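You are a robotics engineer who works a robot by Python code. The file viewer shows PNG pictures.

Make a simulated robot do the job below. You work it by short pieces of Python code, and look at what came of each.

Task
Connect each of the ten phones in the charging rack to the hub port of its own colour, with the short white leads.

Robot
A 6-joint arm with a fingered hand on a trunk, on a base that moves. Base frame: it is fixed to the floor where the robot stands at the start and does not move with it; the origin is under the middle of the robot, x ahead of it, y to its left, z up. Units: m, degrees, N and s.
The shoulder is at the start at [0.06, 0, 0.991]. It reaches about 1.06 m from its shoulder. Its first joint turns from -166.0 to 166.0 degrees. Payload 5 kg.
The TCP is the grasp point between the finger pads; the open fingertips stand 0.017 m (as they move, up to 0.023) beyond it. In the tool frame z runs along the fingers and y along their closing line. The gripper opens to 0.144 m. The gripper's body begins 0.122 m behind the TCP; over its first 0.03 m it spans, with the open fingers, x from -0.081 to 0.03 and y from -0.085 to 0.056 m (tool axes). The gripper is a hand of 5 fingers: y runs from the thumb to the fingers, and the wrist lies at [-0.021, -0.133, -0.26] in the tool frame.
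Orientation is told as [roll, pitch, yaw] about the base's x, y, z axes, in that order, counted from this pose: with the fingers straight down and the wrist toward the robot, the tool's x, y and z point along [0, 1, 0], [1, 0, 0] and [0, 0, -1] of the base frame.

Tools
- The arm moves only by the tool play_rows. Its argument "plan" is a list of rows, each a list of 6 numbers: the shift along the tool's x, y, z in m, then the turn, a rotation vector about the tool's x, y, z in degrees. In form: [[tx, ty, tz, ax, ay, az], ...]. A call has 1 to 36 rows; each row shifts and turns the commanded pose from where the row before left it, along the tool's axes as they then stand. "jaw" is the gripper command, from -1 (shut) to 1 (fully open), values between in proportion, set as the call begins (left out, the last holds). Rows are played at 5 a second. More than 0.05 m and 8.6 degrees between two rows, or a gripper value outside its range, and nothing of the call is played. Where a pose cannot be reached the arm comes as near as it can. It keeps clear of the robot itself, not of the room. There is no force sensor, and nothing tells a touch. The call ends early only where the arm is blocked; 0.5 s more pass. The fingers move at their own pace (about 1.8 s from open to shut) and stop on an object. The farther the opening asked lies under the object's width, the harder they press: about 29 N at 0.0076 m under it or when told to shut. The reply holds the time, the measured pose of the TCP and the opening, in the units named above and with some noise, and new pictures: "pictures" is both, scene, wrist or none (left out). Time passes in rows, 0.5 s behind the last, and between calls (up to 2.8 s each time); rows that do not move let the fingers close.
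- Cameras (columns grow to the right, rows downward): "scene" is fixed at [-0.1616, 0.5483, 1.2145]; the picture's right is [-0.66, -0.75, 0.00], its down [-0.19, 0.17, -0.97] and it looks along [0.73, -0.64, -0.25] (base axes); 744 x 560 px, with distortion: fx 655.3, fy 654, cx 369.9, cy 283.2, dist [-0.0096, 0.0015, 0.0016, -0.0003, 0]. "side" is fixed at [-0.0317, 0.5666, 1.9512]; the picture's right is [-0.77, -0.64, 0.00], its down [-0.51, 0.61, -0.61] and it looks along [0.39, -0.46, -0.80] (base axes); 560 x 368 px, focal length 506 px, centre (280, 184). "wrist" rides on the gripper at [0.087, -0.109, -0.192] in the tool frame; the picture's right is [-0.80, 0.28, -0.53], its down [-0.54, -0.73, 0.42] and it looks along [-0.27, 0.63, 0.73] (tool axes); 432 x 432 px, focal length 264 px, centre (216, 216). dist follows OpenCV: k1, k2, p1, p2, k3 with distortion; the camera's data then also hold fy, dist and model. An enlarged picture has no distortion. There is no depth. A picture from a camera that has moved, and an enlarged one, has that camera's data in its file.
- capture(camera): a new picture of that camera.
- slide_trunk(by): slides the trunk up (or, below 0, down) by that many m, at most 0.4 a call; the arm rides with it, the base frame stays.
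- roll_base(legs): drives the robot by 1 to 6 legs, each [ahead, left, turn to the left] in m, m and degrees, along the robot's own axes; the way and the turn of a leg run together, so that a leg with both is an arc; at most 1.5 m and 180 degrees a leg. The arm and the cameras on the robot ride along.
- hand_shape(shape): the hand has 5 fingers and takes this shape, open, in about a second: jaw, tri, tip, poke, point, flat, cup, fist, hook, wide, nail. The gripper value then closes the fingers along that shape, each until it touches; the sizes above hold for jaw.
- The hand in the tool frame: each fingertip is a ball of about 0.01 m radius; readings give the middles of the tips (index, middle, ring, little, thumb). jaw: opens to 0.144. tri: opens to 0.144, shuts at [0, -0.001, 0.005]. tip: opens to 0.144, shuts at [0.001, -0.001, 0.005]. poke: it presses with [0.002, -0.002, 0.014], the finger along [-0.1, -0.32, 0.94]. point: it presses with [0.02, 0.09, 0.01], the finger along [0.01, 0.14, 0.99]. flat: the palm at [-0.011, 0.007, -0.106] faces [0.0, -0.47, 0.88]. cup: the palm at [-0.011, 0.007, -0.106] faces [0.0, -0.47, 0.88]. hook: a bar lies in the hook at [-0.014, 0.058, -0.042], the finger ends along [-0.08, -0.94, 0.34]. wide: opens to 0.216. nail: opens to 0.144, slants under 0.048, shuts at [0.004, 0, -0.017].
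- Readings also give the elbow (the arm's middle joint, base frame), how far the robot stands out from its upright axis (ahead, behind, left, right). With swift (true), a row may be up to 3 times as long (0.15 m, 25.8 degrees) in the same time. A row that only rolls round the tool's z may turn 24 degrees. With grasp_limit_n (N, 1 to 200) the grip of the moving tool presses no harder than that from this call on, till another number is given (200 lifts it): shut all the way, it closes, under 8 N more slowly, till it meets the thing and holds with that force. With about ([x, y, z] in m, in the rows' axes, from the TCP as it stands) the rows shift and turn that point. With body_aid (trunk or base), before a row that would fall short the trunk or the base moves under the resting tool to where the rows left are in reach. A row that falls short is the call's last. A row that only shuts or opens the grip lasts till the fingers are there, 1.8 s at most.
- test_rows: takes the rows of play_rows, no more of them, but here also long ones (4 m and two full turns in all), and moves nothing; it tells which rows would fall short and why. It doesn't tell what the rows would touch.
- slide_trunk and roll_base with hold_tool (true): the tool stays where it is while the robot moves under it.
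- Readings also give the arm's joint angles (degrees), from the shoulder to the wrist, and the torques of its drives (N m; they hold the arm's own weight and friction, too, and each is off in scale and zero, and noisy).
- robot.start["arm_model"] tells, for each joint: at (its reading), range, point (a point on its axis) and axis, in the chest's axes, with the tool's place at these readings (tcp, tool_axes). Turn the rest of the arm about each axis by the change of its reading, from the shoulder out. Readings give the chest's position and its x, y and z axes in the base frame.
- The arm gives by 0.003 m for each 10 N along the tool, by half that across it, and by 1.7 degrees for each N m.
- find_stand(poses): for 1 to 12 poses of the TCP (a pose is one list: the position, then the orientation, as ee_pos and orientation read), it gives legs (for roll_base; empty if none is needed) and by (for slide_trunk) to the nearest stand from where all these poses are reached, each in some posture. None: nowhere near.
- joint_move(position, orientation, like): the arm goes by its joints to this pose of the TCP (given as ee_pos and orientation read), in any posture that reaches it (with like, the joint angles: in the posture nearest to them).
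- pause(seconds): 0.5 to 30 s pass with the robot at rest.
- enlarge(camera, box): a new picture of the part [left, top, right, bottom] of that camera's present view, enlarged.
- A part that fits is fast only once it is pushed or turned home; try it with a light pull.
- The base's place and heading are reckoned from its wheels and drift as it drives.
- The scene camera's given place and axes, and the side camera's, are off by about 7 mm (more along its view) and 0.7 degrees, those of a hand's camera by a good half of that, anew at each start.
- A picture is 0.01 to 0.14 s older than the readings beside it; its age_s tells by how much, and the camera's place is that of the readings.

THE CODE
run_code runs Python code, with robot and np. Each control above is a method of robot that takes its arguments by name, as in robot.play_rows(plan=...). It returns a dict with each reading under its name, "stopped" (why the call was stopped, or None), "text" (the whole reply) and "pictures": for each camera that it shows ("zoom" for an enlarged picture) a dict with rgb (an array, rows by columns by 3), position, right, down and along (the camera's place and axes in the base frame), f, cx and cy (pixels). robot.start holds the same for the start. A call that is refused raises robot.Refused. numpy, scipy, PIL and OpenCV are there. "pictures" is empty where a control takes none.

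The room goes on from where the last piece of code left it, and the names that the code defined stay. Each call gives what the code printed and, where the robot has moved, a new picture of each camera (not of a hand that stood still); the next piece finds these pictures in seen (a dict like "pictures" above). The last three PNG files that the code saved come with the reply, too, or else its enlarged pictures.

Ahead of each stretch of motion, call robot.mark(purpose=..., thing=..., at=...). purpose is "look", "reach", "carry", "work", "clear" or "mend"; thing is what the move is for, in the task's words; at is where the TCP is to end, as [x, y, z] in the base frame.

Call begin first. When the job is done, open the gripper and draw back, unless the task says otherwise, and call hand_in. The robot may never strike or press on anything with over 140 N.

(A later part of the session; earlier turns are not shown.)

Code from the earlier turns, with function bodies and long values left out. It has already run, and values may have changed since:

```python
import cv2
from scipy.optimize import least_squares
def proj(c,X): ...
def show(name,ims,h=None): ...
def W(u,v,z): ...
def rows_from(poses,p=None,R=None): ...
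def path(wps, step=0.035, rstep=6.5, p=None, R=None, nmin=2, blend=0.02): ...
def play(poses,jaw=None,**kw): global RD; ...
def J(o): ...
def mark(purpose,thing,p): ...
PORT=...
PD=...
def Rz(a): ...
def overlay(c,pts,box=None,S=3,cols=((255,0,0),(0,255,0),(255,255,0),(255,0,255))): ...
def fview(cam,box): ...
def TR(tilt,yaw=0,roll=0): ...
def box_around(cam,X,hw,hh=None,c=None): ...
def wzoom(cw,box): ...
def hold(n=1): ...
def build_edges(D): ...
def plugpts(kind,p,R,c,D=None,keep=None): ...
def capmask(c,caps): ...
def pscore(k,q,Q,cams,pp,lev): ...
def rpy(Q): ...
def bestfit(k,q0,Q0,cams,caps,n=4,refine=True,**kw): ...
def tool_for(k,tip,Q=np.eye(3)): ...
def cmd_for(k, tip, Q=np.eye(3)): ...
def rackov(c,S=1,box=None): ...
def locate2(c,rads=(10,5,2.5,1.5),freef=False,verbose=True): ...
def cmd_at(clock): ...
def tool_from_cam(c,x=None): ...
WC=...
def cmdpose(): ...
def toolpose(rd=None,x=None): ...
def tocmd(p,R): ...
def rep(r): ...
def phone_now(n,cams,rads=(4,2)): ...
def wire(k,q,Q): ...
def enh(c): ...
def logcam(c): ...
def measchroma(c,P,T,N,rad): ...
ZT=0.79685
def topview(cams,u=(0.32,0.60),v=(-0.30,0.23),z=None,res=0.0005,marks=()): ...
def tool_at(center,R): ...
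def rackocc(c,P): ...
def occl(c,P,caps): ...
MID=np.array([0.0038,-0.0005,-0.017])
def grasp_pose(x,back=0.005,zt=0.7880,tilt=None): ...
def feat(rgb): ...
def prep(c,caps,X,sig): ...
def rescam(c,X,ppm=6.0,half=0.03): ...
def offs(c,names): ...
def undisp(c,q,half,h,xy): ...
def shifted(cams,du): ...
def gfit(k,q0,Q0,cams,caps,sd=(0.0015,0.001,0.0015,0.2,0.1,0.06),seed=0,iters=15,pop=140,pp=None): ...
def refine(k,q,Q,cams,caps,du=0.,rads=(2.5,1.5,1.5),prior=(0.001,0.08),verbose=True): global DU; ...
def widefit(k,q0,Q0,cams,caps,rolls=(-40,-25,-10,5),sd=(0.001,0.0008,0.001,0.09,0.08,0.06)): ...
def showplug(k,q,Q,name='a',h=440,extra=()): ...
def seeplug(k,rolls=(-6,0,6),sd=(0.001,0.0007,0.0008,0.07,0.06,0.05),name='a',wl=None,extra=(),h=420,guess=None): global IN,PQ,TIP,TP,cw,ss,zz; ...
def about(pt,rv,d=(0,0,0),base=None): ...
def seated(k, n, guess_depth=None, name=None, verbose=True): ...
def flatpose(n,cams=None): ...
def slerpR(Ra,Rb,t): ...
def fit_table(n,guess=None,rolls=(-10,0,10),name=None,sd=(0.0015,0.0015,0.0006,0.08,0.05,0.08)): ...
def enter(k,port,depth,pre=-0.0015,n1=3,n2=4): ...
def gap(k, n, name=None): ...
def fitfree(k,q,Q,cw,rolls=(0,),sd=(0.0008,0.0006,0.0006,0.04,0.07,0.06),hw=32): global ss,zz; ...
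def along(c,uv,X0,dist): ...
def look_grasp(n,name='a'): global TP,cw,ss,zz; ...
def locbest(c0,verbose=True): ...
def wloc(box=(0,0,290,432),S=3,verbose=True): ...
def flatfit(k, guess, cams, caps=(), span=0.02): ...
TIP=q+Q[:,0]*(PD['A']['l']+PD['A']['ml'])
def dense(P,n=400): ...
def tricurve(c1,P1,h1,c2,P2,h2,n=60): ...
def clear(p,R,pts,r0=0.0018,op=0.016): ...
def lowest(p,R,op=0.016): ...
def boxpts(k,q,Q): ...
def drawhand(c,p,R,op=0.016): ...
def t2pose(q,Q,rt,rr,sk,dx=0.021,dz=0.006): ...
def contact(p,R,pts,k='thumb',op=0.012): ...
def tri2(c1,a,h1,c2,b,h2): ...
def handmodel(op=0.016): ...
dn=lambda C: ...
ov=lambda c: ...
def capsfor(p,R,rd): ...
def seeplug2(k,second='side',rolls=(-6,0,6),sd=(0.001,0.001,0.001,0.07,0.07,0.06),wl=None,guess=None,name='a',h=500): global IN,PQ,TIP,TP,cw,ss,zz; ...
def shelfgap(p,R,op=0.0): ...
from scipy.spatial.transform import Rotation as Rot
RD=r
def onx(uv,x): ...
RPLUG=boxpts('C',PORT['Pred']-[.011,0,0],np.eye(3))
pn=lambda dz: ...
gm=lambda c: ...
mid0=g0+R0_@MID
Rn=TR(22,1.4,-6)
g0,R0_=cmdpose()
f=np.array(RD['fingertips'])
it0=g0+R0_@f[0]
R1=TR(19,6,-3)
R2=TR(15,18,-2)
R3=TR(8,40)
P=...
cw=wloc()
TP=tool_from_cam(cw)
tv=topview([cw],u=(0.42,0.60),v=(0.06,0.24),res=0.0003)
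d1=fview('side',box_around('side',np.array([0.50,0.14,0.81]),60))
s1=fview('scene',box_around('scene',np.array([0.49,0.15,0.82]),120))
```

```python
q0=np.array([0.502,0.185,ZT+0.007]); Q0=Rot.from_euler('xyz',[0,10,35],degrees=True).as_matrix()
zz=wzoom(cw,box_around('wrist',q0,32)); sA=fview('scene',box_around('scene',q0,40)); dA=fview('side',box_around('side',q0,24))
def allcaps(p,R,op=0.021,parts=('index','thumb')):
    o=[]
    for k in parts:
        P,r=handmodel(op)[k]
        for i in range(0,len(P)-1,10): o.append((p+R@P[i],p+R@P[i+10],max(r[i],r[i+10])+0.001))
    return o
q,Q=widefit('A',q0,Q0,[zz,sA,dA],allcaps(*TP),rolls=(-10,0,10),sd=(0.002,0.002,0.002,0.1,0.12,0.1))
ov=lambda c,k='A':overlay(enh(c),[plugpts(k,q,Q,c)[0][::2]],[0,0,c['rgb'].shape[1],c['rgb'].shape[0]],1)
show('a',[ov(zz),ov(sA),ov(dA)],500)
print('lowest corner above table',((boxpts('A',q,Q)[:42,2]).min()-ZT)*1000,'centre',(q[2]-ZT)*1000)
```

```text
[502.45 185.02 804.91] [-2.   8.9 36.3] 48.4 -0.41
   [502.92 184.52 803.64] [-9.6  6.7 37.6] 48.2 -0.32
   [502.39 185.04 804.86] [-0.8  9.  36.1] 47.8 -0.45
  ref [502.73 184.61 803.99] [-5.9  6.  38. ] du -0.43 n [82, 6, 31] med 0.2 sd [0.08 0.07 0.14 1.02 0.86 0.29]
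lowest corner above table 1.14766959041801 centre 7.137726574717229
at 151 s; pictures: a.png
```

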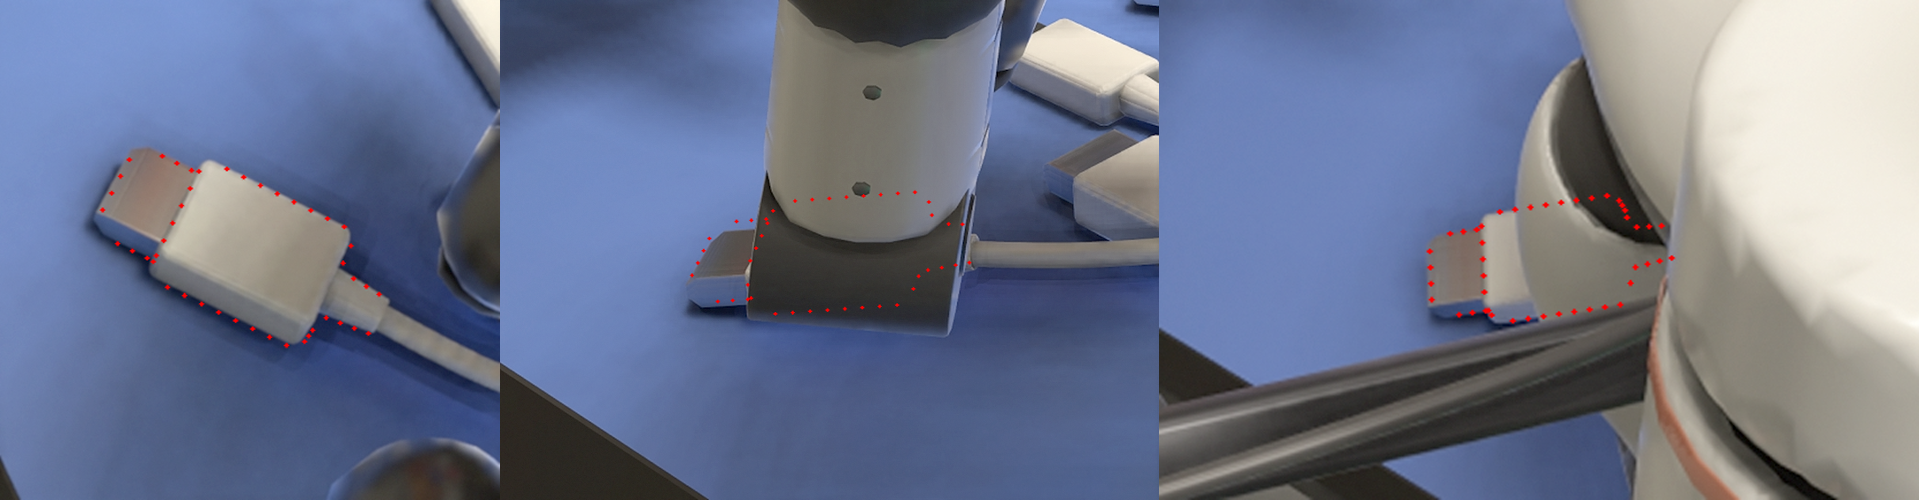

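```python
def restfit(k,g,cams,caps):
    # plug touching the table: u,v,yaw,pitch,roll
    D=PD[k]; cor=np.array([[x,y,-z] for x,yy,z in ((D['l']-.0005,D['w']-.0005,D['h']),(-D['l']+.0005,D['w']-.0005,D['h']),(D['l']+D['ml']-.0015,D['mw'],D['mh'])) for y in (-yy,yy)])
    def un(x):
        Q=Rot.from_euler('xyz',[x[4],x[3],x[2]]).as_matrix(); return np.r_[x[:2],ZT-(cor@Q.T)[:,2].min()],Q
    pp=[prep(c,caps,un(g)[0],(0.5,0.25)) for c in cams]; rs=np.random.RandomState(0); mu=np.array(g,float); C=np.diag([.001,.001,.05,.07,.05])**2
    for it in range(10):
        X=rs.multivariate_normal(mu,C,400 if it==0 else 160); sc=np.array([pscore(k,*un(x),cams,pp,int(it>4)) for x in X]); o=np.argsort(-sc)[:24]
        C=.4*C+.6*np.cov(X[o].T); mu=X[o].mean(0)
    q,Q=un(mu); print('rest',np.round(q*1000,1),rpy(Q),round(sc.max(),1)); return q,Q
q,Q=restfit('A',[.5025,.185,np.radians(37),np.radians(9),0],[zz,sA,dA],allcaps(*TP))
A0pose=(q,Q); c=q-Q[:,0]*0.0068
Rg=TR(5,32); g=c-Rg@MID; g[2]=ZT+0.0092-(Rg@MID)[2]
print(np.round(g*1000,1),clear(g,Rg,RPLUG,0,op=.021))
mark('reach','wide plug of the red phone\'s lead',tocmd(g,Rg)[0])
r=play(path([tocmd(g+[0,0,0.018],Rg),tocmd(g,Rg)],step=0.012,nmin=6,blend=0.008),pictures='none')
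cw=wloc(); TP=tool_from_cam(cw); p,R=TP; print((p-cmdpose()[0])*1000)
f=np.array(RD['fingertips']); print([np.round((p+R@f[i])*1000-[0,0,ZT*1000],1) for i in (0,4)])
zz=wzoom(cw,box_around('wrist',q,40)); sA=fview('scene',box_around('scene',q,60))
show('a',[ov(zz),ov(sA)],600); print([np.round(Q.T@(p+R@f[i]-q)*1000,1) for i in (0,4)])
```

```text
rest [503.4 184.3 803.2] [-8.7  6.7 37.8] 53.4
[496.4 178.5 788.8] {'index': 13.3, 'thumb': 79.7, 'middle': 36.7, 'ring': 61.2, 'little': 88.9, 'palm': 24.8}
t 152.1 stop None cmd [496.4 178.5 788.8] open 0.0208 tips [  4.2  20.7 -15.8   3.6 -21.2 -18.3] tq [0.66, -24.4, 0.86, -16.78, -2.05, -0.45, 0.04] chz 0.871
loc inliers 67 d [-0.1 -2.   0.4]
[-0.0812 -0.8304  2.7503]
[array([509.8, 161.6,  10.6]), array([486.9, 196.7,  13.4])]
[array([ -9.3, -22.1,  -0.1]), array([-6.3, 18.7,  9.3])]
at 152 s; pictures: scene, wrist, side, a.png
```

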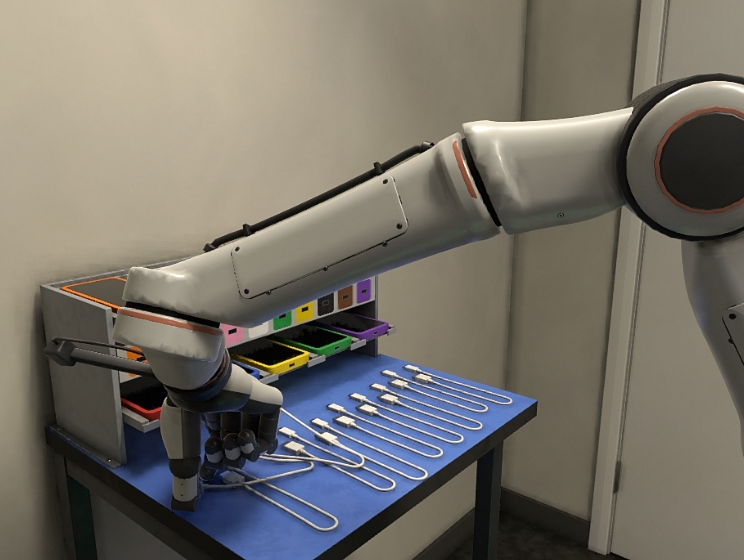

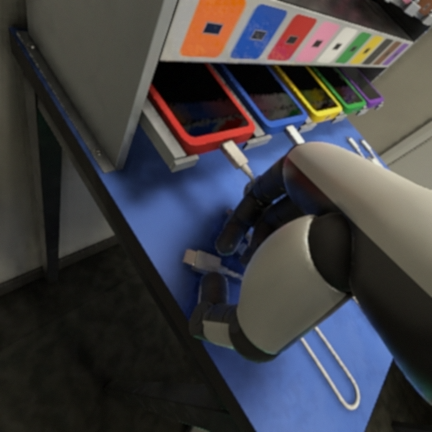

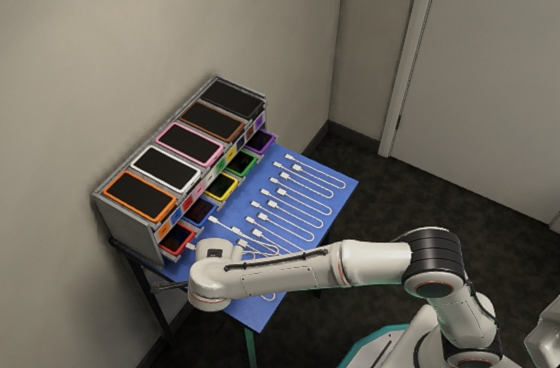

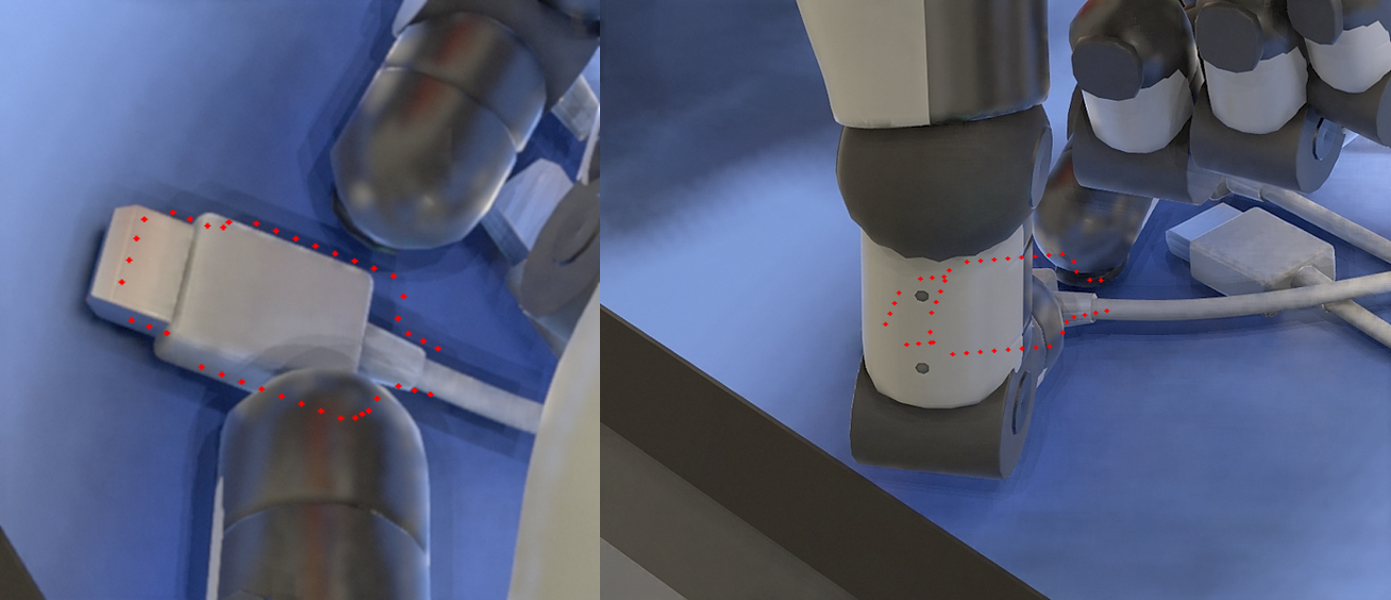

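```python
zz=wzoom(cw,box_around('wrist',q,32))
q,Q=restfit('A',[.505,.187,np.radians(37),np.radians(8),0],[zz,sA],allcaps(*TP))
show('a',[ov(zz),ov(sA)],600); print([np.round(Q.T@(p+R@f[i]-q)*1000,1) for i in (0,4)])
print([np.round(Rz(np.radians(37)).T@(p+R@f[i]-q)*1000,1) for i in (0,4)])
```

```text
rest [505.6 186.1 801.5] [-0.8  3.  40.2] 32.2
[array([-12.9, -21.4,   5. ]), array([-7.9, 20.1,  8.5])]
[array([-11.3, -22. ,   5.9]), array([-8.6, 19.8,  8.7])]
at 152 s; pictures: a.png
```

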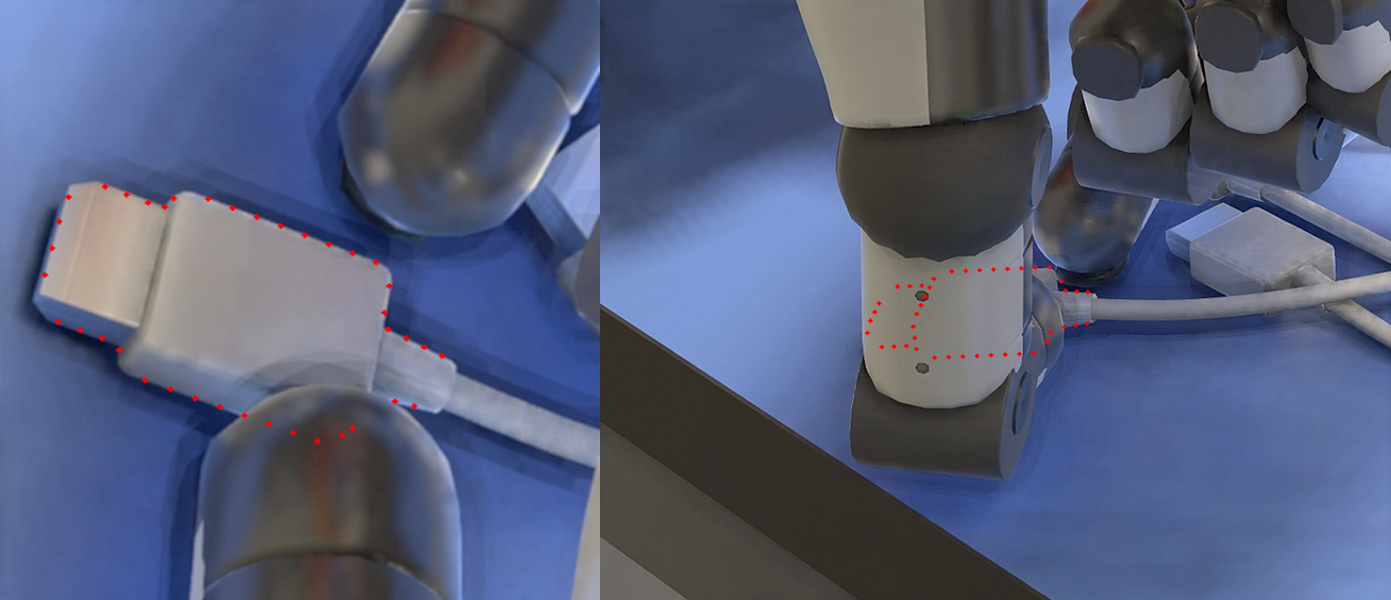

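```python
g0,R0_=cmdpose(); mid0=g0+R0_@MID
Rn=TR(5,33,-2.5)
r=play(path([tocmd(mid0+Rz(np.radians(40))@[0.0045,0.0005,-0.0012]-Rn@MID,Rn)],nmin=2),pictures='none')
cw=wloc(); TP=tool_from_cam(cw); p,R=TP; print((p-cmdpose()[0])*1000); f=np.array(RD['fingertips'])
zz=wzoom(cw,box_around('wrist',q,32)); sA=fview('scene',box_around('scene',q,40))
q,Q=restfit('A',[q[0]+.001,q[1]+.001,np.radians(40),np.radians(3),0],[zz,sA],allcaps(*TP))
show('a',[ov(zz),ov(sA)],500); print([np.round(Q.T@(p+R@f[i]-q)*1000,1) for i in (0,4)]); print([np.round((p+R@f[i])*1000-[0,0,ZT*1000],1) for i in (0,4)])
```

```text
t 153.0 stop None cmd [499.9 181.1 787.6] open 0.0205 tips [  4.2  20.7 -15.8   3.2 -21.1 -18.5] tq [0.67, -23.57, 0.32, -16.35, -1.81, -0.39, -0.08] chz 0.871
loc inliers 70 d [ 1.6 -1.4  2.2]
[-0.3682  0.2444  3.8298]
rest [505.8 187.2 802.1] [-1.9  5.2 37.9] 34.5
[array([ -8. , -21.2,   4.8]), array([-5.6, 20.5,  7.5])]
[array([512.8, 166. ,  11.4]), array([489.2, 200.6,  12.5])]
at 153 s; pictures: scene, wrist, side, a.png
```

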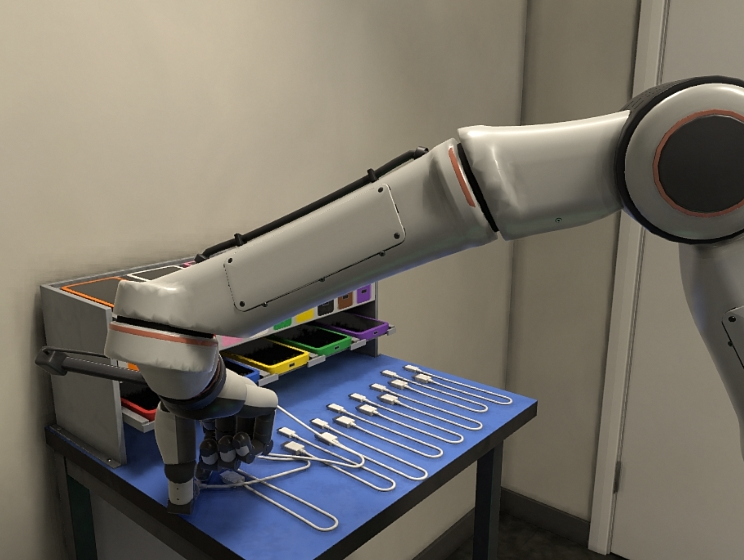

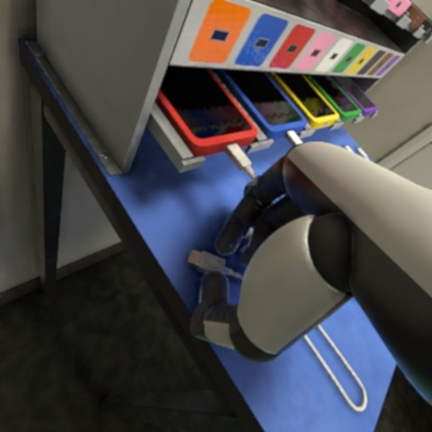

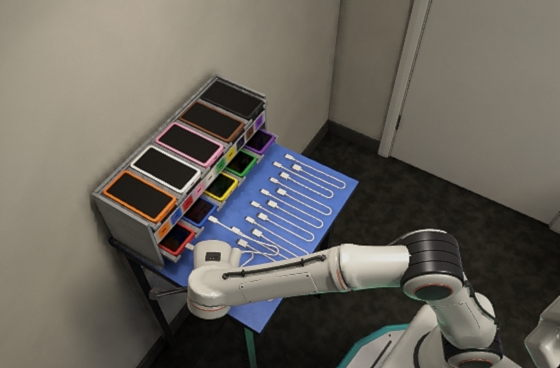

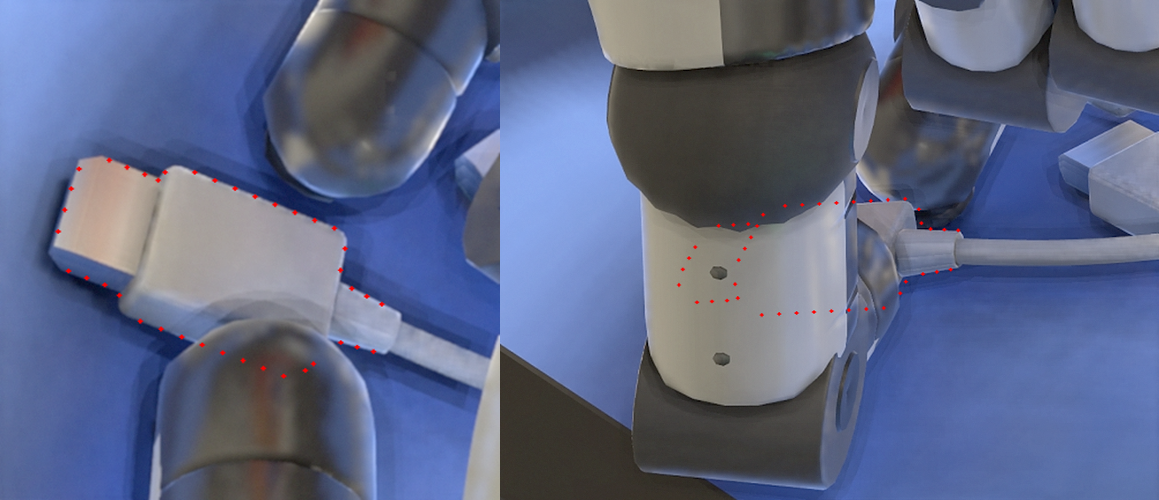

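```python
r=play(hold(3),jaw=-1,grasp_limit_n=12,pictures='none')
g0,R0_=cmdpose()
mark('carry','wide plug of the red phone\'s lead',W(0.58,0.079,0.91))
r=play(path([tocmd(g0+[0,0,0.010],R0_),tocmd(g0+[-0.002,-0.002,0.026],TR(12,12,0))],step=0.009,rstep=6,nmin=5,blend=0.004),pictures='none')
IN=(MID+TR(10).T@np.array([0.007,0,-0.007]),TR(10).T@Rz(0.05))
seeplug2('A',second='scene',rolls=(-25,-10,0,10),sd=(0.001,0.001,0.002,0.09,0.1,0.08))
```

```text
t 154.1 stop None cmd [499.9 181.1 787.6] open 0.0118 tips [  5.3  15.3 -15.7   2.2 -16.6 -19.3] tq [1.73, -24.74, 0.16, -16.16, -2.28, -0.43, -0.14] chz 0.8709
t 155.6 stop None cmd [497.9 179.1 813.6] open 0.0088 tips [  4.3  13.3 -16.3   2.7 -16.9 -17.2] tq [1.21, -26.44, 0.27, -17.4, -2.44, -0.27, 0.02] chz 0.8709
loc inliers 215 d [ 0.  -0.7 -0.5]
   [506.23 180.94 825.4 ] [-6.8 -1.1 17.4] 23.5 0.33
   [505.84 181.07 825.62] [-6.8 -1.  17.2] 23.4 -0.09
   [505.98 181.05 825.56] [-6.5 -1.2 17.3] 22.4 0.06
  ref [505.82 181.09 825.76] [-2.8 -2.2 18.2] du -0.09 n [55, 34] med 0.28 sd [0.17 0.09 0.14 0.94 0.24 0.26]
in hand [ 9.63 -0.52 -9.97] [-3.  -5.4  5.6] tip [524.56 187.26 826.51] tool-cmd [ 0.79 -0.22  0.41]
balls in plug frame [ -7.6 -13.4   4.8] [-6.4 16.8  6.7]
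at 156 s; pictures: scene, wrist, side, a.png
```

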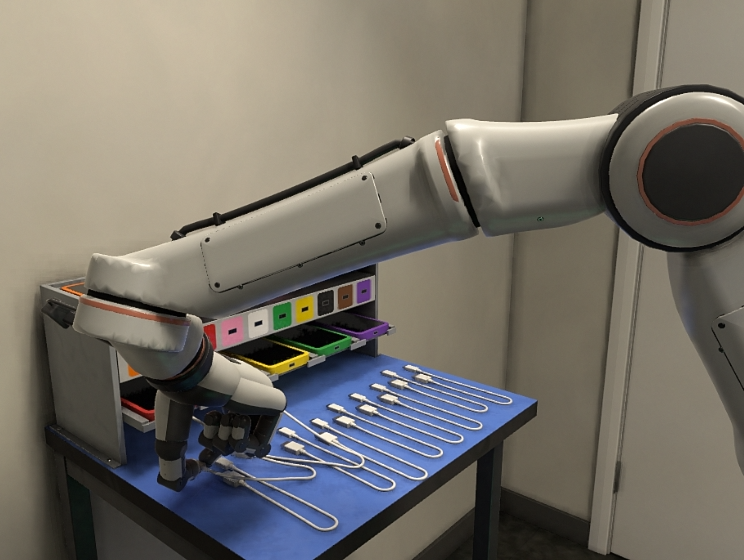

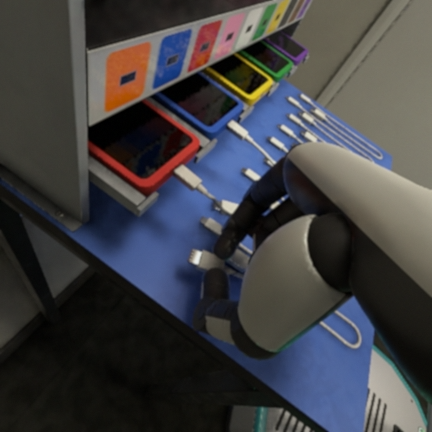

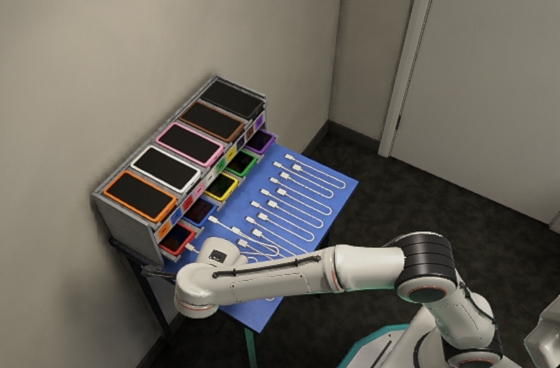

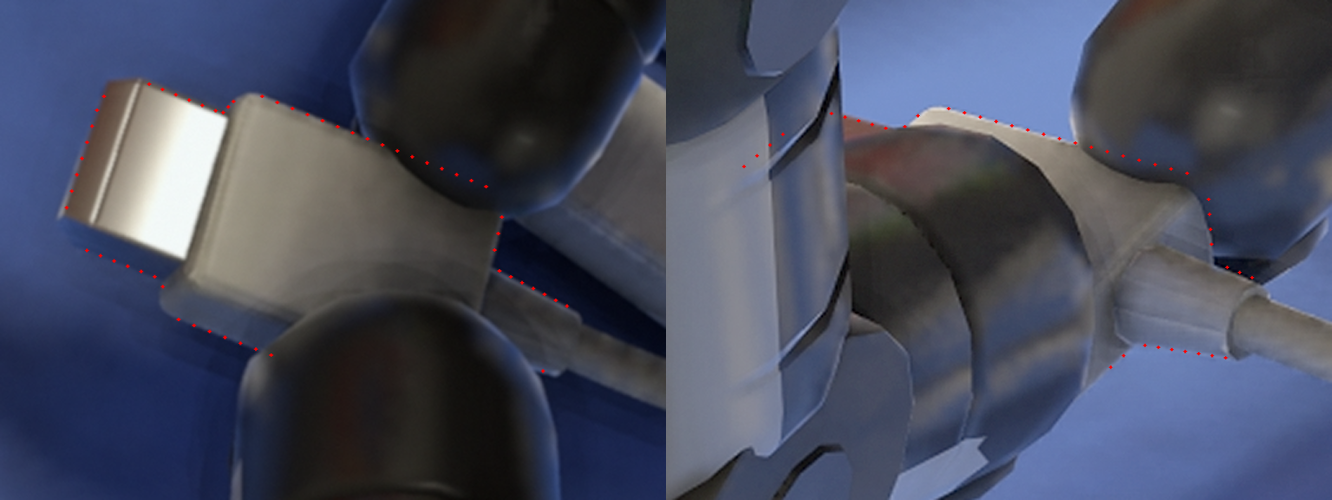

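```python
port=PORT['Hred']
pf,Rf=tool_for('A',port+[0.0087,0,0]); print(shelfgap(pf,Rf,0.009))
pt,Rt=tool_for('A',port+[-0.028,0,0]); g0,R0_=cmdpose()
P=path([tocmd(g0+[0.005,0,0.06],slerpR(R0_,Rt,0.5)),tocmd(pt+[-0.03,0.035,-0.002],Rt),tocmd(pt,Rt)],step=0.025,blend=0.025); print(len(P))
r=play(P,jaw=-1,grasp_limit_n=25,pictures='none')
seeplug2('A',second='scene',rolls=(-12,-4,4),sd=(0.001,0.001,0.002,0.07,0.08,0.07)); print((TIP-port)*1000)
```

```text
{'index': 2.0, 'thumb': -5.2, 'middle': 16.7, 'ring': 41.8, 'little': 61.3, 'palm': 21.6}
8
t 157.7 stop None cmd [560.3  80.  913.6] open 0.0045 tips [  5.2   8.6 -18.6   3.4 -15.3 -17. ] tq [0.99, -30.46, 0.59, -17.16, -2.28, -0.89, 0.03] chz 0.8709
loc inliers 112 d [ 0.4 -0.3  0.7]
   [571.26  80.84 926.03] [-18.1   4.8 -13.3] 2.0 0.36
   [570.98  81.11 926.25] [-15.4   4.4 -13.6] 0.3 0.04
   [570.46  81.07 927.81] [  4.4   6.9 -12.4] -0.3 -0.5
  ref [571.59  80.57 925.85] [-20.4   4.4 -13.5] du 0.79 n [43, 18] med 0.39 sd [0.14 0.06 0.08 0.67 0.54 0.46]
in hand [11.88 -2.49 -9.42] [-22.1  -1.5  -8. ] tip [590.73  75.98 924.32] tool-cmd [ 0.94 -0.43  0.94]
balls in plug frame [ -7.  -14.1   2.2] [-11.7   8.4   9.3]
[-25.167   -3.3329  -0.6826]
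at 158 s; pictures: scene, wrist, side, a.png
```

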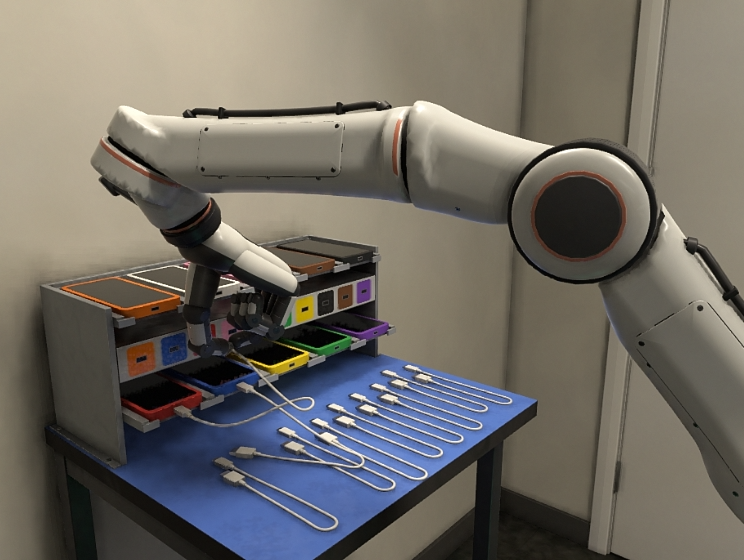

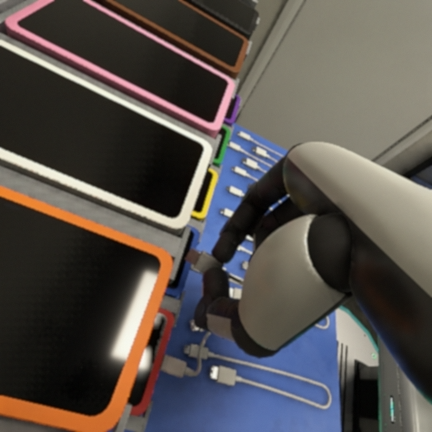

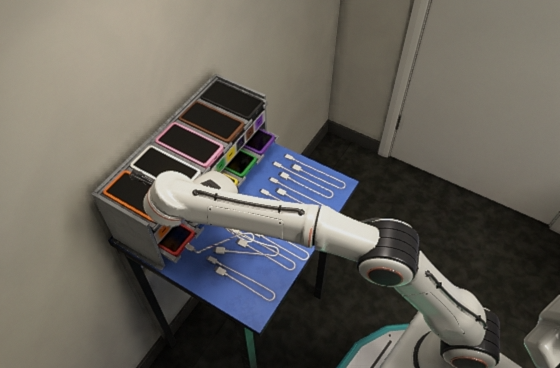

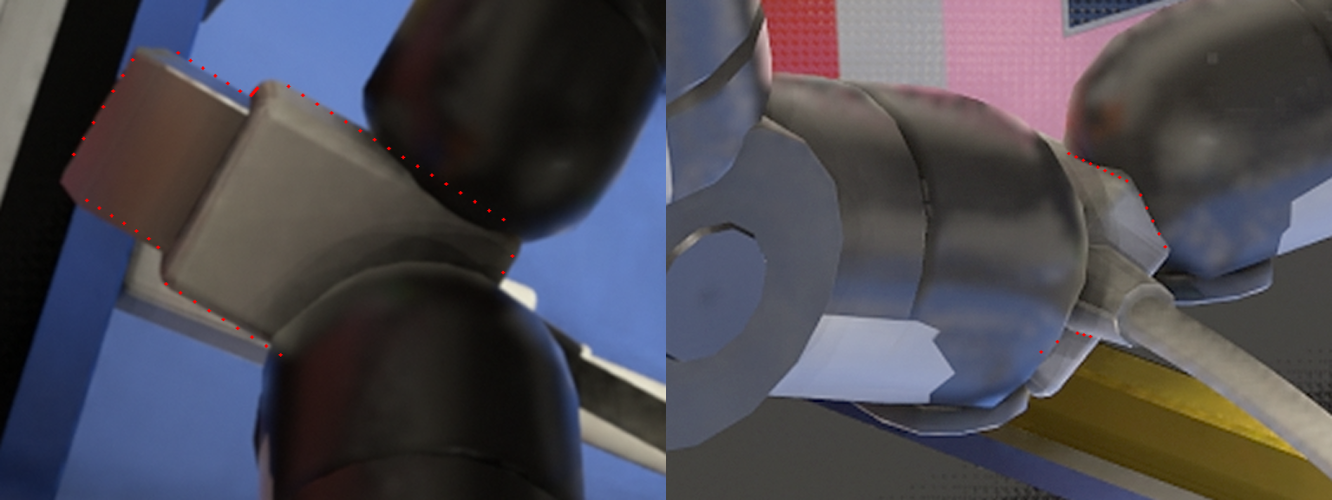

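```python
seeplug2('A',second='scene',rolls=(-55,-45,-35,-25),sd=(0.001,0.001,0.0015,0.07,0.09,0.08),wl=cw,guess=(np.array([0.571,0.081,0.9255]),Rot.from_euler('xyz',[0,4,-13],degrees=True).as_matrix()),h=620); print((TIP-port)*1000)
```

```text
[570.8   81.55 926.35] [-22.9   4.5 -12.8] 6.5 -0.36
   [570.57  81.36 926.15] [-24.7   5.5 -13.8] 3.7 -0.45
   [571.72  82.33 927.03] [-60.    5.5 -15.2] 3.3 0.33
  ref [570.25  81.65 926.41] [-25.2   4.8 -13.9] du -0.91 n [43, 15] med 0.33 sd [0.16 0.07 0.1  0.6  0.41 0.28]
in hand [ 10.54  -3.46 -10.17] [-27.   -1.1  -8.5] tip [589.34  76.91 924.74] tool-cmd [ 0.94 -0.43  0.94]
balls in plug frame [ -5.4 -14.7   0.2] [-10.2   7.1   9.1]
[-26.5556  -2.4044  -0.2554]
at 158 s; pictures: a.png
```

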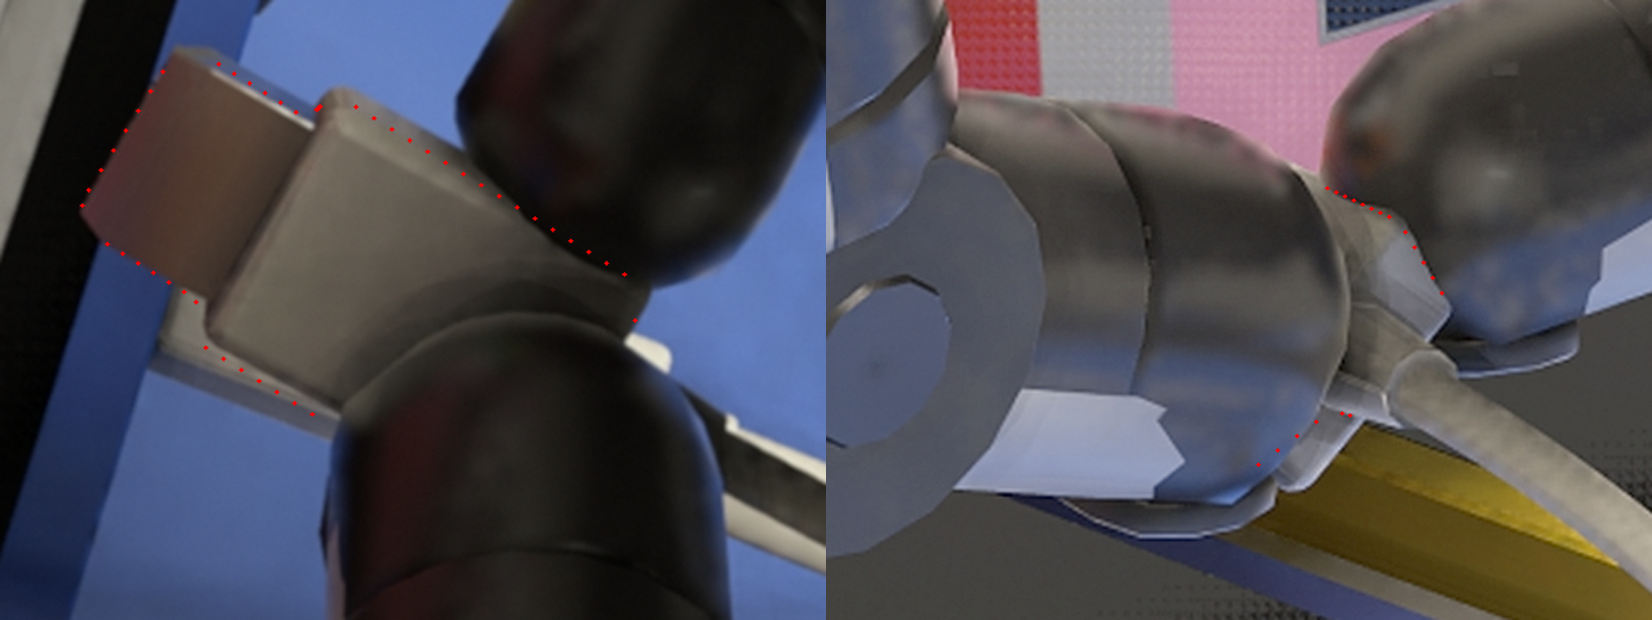

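```python
def grid(c,S=2,g=0.6,step=100):
    im=(255*(c['rgb']/255.)**g).astype(np.uint8); im=cv2.resize(im,None,fx=S,fy=S,interpolation=cv2.INTER_CUBIC)
    for x_ in range(0,im.shape[1],step): cv2.putText(im,str(x_),(x_,12),0,.4,(255,255,0),1); cv2.line(im,(x_,0),(x_,6),(255,255,0),1)
    for x_ in range(0,im.shape[0],step): cv2.putText(im,str(x_),(0,x_),0,.4,(255,255,0),1); cv2.line(im,(0,x_),(6,x_),(255,255,0),1)
    return im
zz=wzoom(cw,box_around('wrist',PQ[0],24)); ss=fview('scene',box_around('scene',PQ[0]-[0.008,0,0],24))
show('a',[grid(zz)]); show('b',[grid(ss)])
```

```text
at 158 s; pictures: a.png, b.png
```

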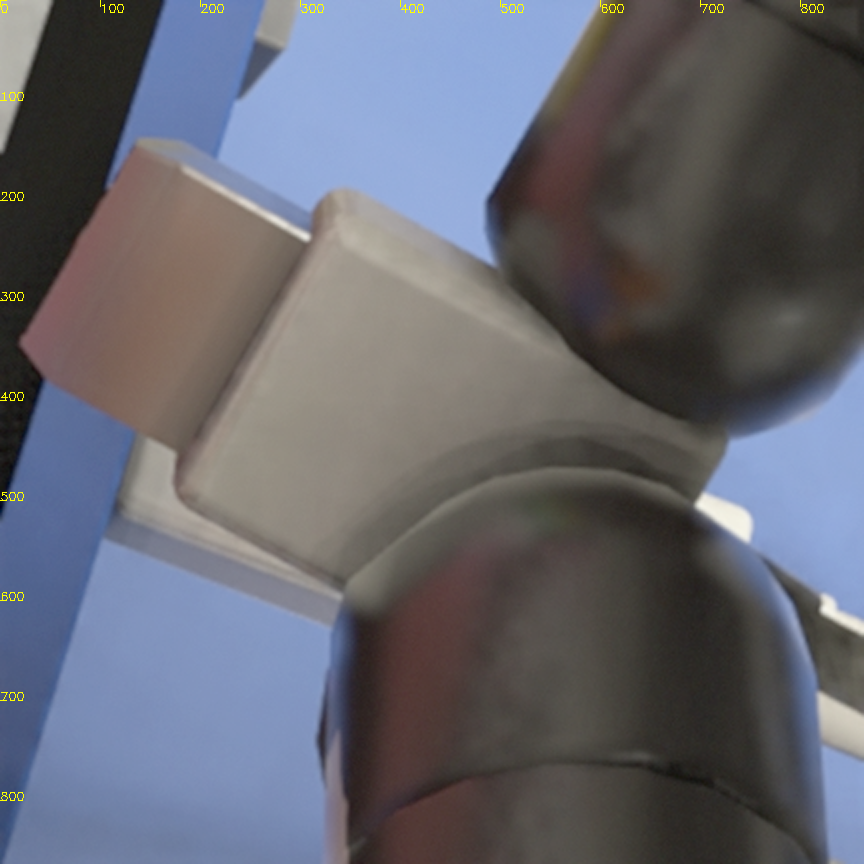

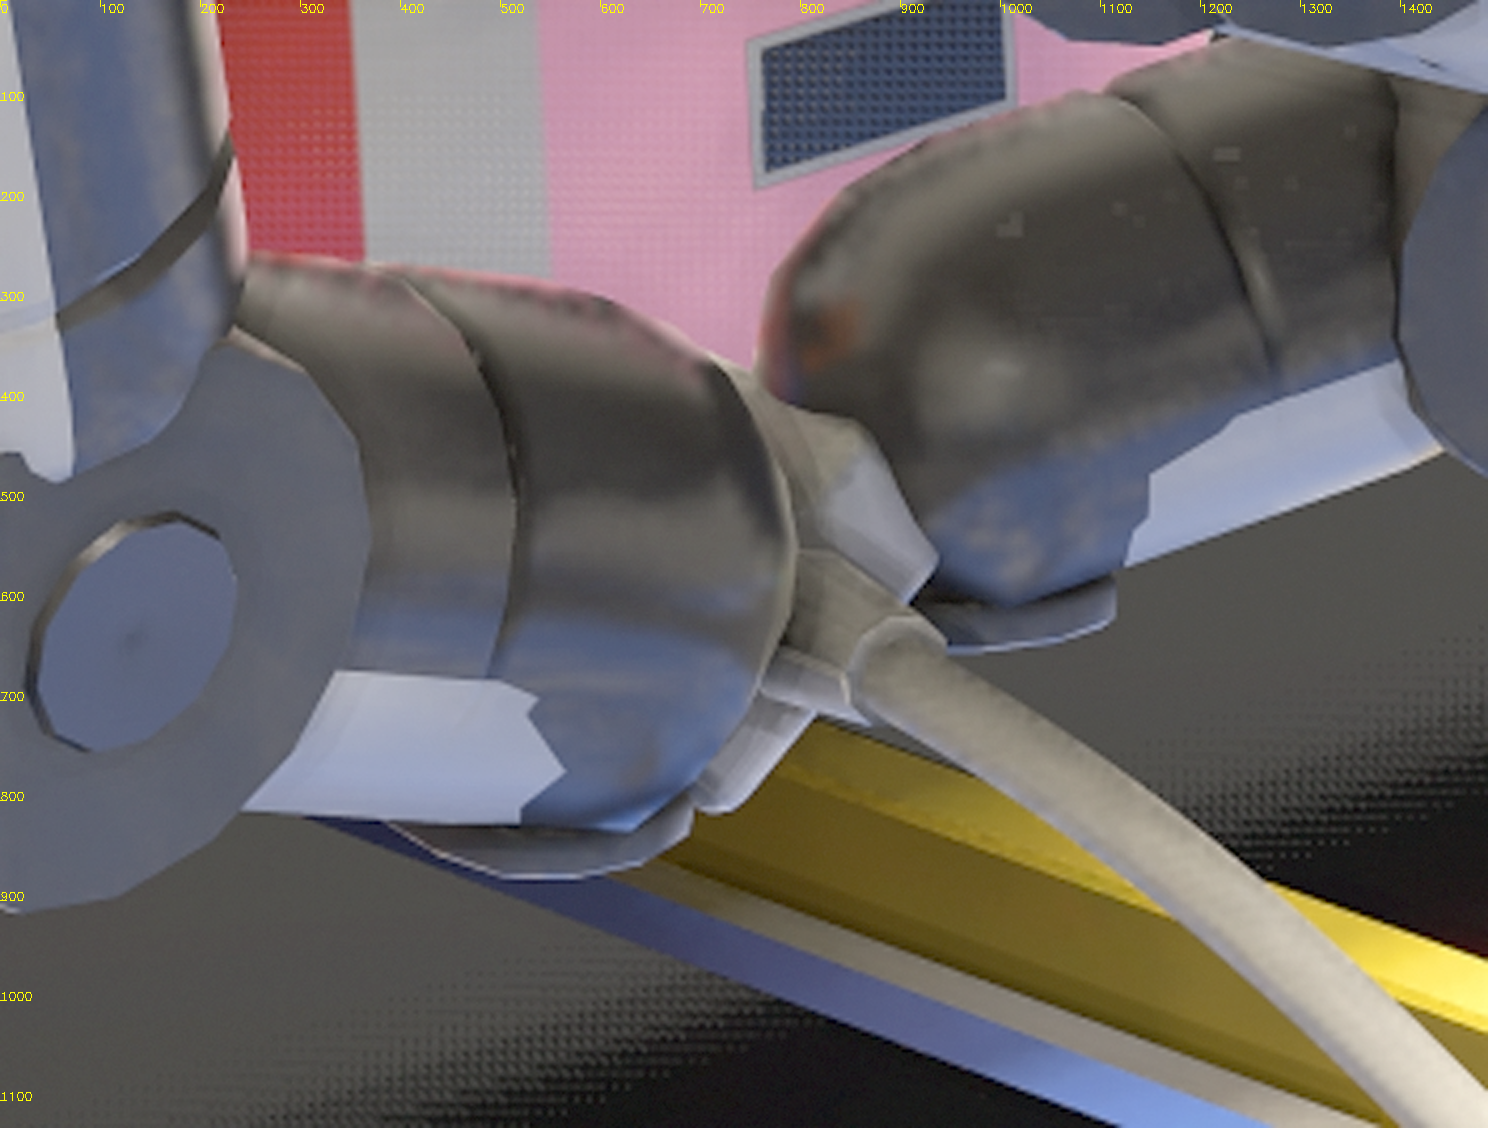

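```python
def manualfit(obs,q0,Q0,S=2):
    un=lambda x:(q0+x[:3],Rot.from_rotvec(x[3:6]).as_matrix()@Q0)
    def fn(x):
        q,Q=un(x); o=[]
        for c,X,uv in obs:
            P=q+Q@(np.array(X)/1000); o+=list((proj(c,P)-((np.array(uv)+.5)/S-.5))*np.linalg.norm(P-c['p'])/c['f']*1000)
        return np.array(o)
    s=least_squares(fn,np.zeros(6),loss='soft_l1',f_scale=.3,x_scale=[1e-3]*3+[.05]*3); q,Q=un(s.x); print(np.round(q*1000,2),rpy(Q),np.round(s.fun,1)); return q,Q
obs=[(zz,(19.75,4.95,1.18),(22,345)),(zz,(19.75,-4.95,1.18),(135,148)),(zz,(17.9,-6,2.22),(180,165)),(zz,(11.2,-6,2.22),(310,238)),(zz,(17.9,6,2.22),(45,378)),(zz,(10.4,7.4,3.0),(183,495)),(zz,(-10.4,-7.4,3.2),(725,432)),
     (ss,(-19,0,0),(897,672)),(ss,(-10.3,-7.5,-3.5),(938,558)),(ss,(-10.3,7.5,-3.5),(722,812)),(ss,(-10.3,-7.5,3.5),(855,422))]
q,Q=manualfit(obs,PQ[0],Rot.from_euler('xyz',[-40,4,-13],degrees=True).as_matrix())
q2,Q2=refine('A',q,Q,[zz,ss],capsfor(*TP,RD),0,rads=(1.2,1.0),prior=(0.0004,0.03))
def dots(c,k,q,Q,S=2):
    im=grid(c,S)
    for uv in proj(c,plugpts(k,q,Q,c)[0]): cv2.circle(im,(int(uv[0]*S+S/2),int(uv[1]*S+S/2)),2,(255,0,0),-1)
    return im
show('a',[dots(zz,'A',q,Q),dots(ss,'A',q,Q)],800)
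p,R=TP; f=np.array(RD['fingertips']); print([np.round(Q.T@(p+R@f[i]-q)*1000,1) for i in (0,4)])
```

```text
[570.71  80.39 926.23] [-38.6   0.3  -8.3] [ 0.3 -0.2 -0.   0.5  0.  -0.1 -0.2 -0.3  0.2  0.4 -0.3 -0.1 -0.1  0.1 -0.   0.1  0.8 -1.2 -0.2 -0.   0.1  0.2]
  ref [570.83  80.25 926.01] [-38.2   1.3  -9.3] du 0.07 n [44, 14] med 0.31 sd [0.1  0.07 0.1  0.51 0.61 0.41]
[array([ -6.8, -13.4,  -1.7]), array([-9.4,  5.8, 12.6])]
at 158 s; pictures: a.png
```

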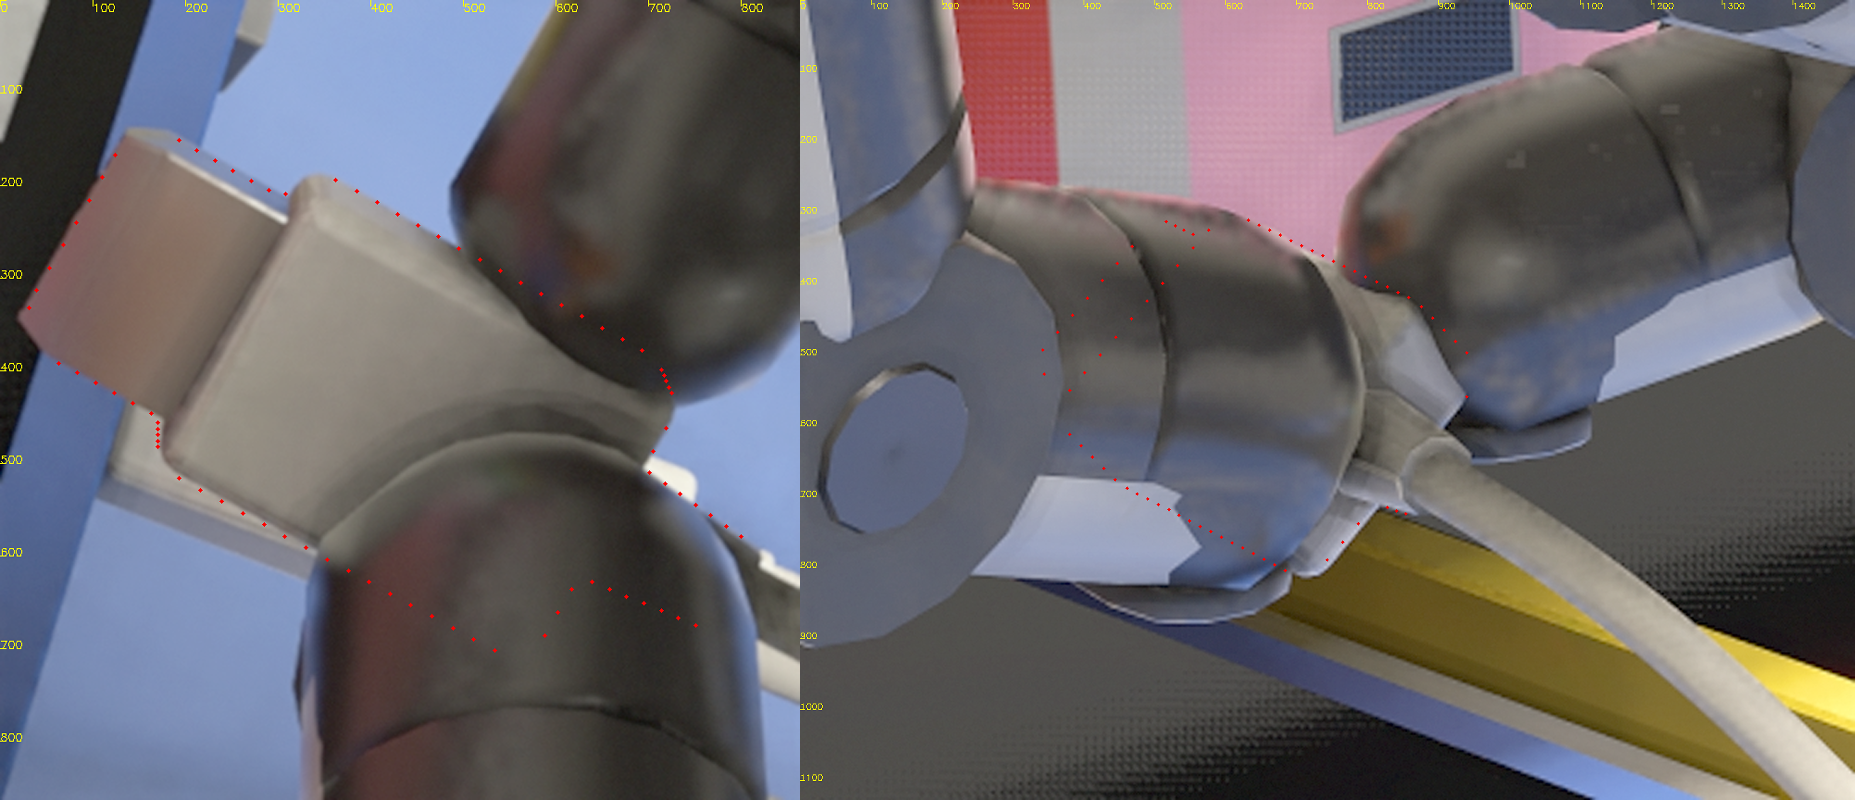

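```python
q=(q+q2)/2; Q=slerpR(Q,Q2,0.5); IN=(R.T@(q-p),R.T@Q); PQ=(q,Q); TIP=q+Q[:,0]*0.01975
for d in (0,0.003,0.005,0.0087):
    pf,Rf=tool_for('A',port+[d,0,0]); print(d,shelfgap(pf,Rf,0.005))
print('tool z',np.round(Rf[:,2],2),'x',np.round(Rf[:,0],2),'y',np.round(Rf[:,1],2),'wrist',np.round((pf+Rf@[-.021,-.133,-.26])*1000),'cam',np.round((pf+Rf@WC['p'])*1000))
for k,(P,r) in handmodel(0.005).items():
    if k in('index','thumb'): print(k,np.round((pf+P[::10]@Rf.T)*1000))
tg=cmd_for('A',port+[-0.015,0,0]); print(robot.test_rows(plan=rows_from(path([tg])))['text'][:200])
```

```text
0 {'index': 15.4, 'thumb': 9.3, 'middle': 31.5, 'ring': 53.8, 'little': 73.8, 'palm': 8.5}
0.003 {'index': 12.4, 'thumb': 6.3, 'middle': 28.7, 'ring': 52.1, 'little': 70.8, 'palm': 5.6}
0.005 {'index': 10.4, 'thumb': 4.4, 'middle': 26.9, 'ring': 50.1, 'little': 68.9, 'palm': 3.7}
0.0087 {'index': 6.7, 'thumb': 0.7, 'middle': 23.6, 'ring': 46.5, 'little': 65.2, 'palm': 0.2}
tool z [ 0.17  0.65 -0.74] x [ 0.98 -0.07  0.17] y [ 0.05 -0.75 -0.65] wrist [ 523.   17. 1190.] cam [ 643.   34. 1145.]
index [[597.  64. 918.]
 [597.  40. 915.]
 [595.   5. 919.]
 [589. -27. 954.]]
thumb [[ 595.   84.  937.]
 [ 587.  100.  967.]
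 [ 581.   82.  998.]
 [ 572.   40. 1032.]]
every row is in reach
fingertips at the last pose, as now bent (base frame): [[0.557, 0.145, 0.926], [0.532, 0.11, 0.978], [0.507, 0.104, 0.982], [0.491, 0.1, 0.987], [0.551, 0.165, 0.939]]
at 158 s; pictures: scene, wrist, side
```

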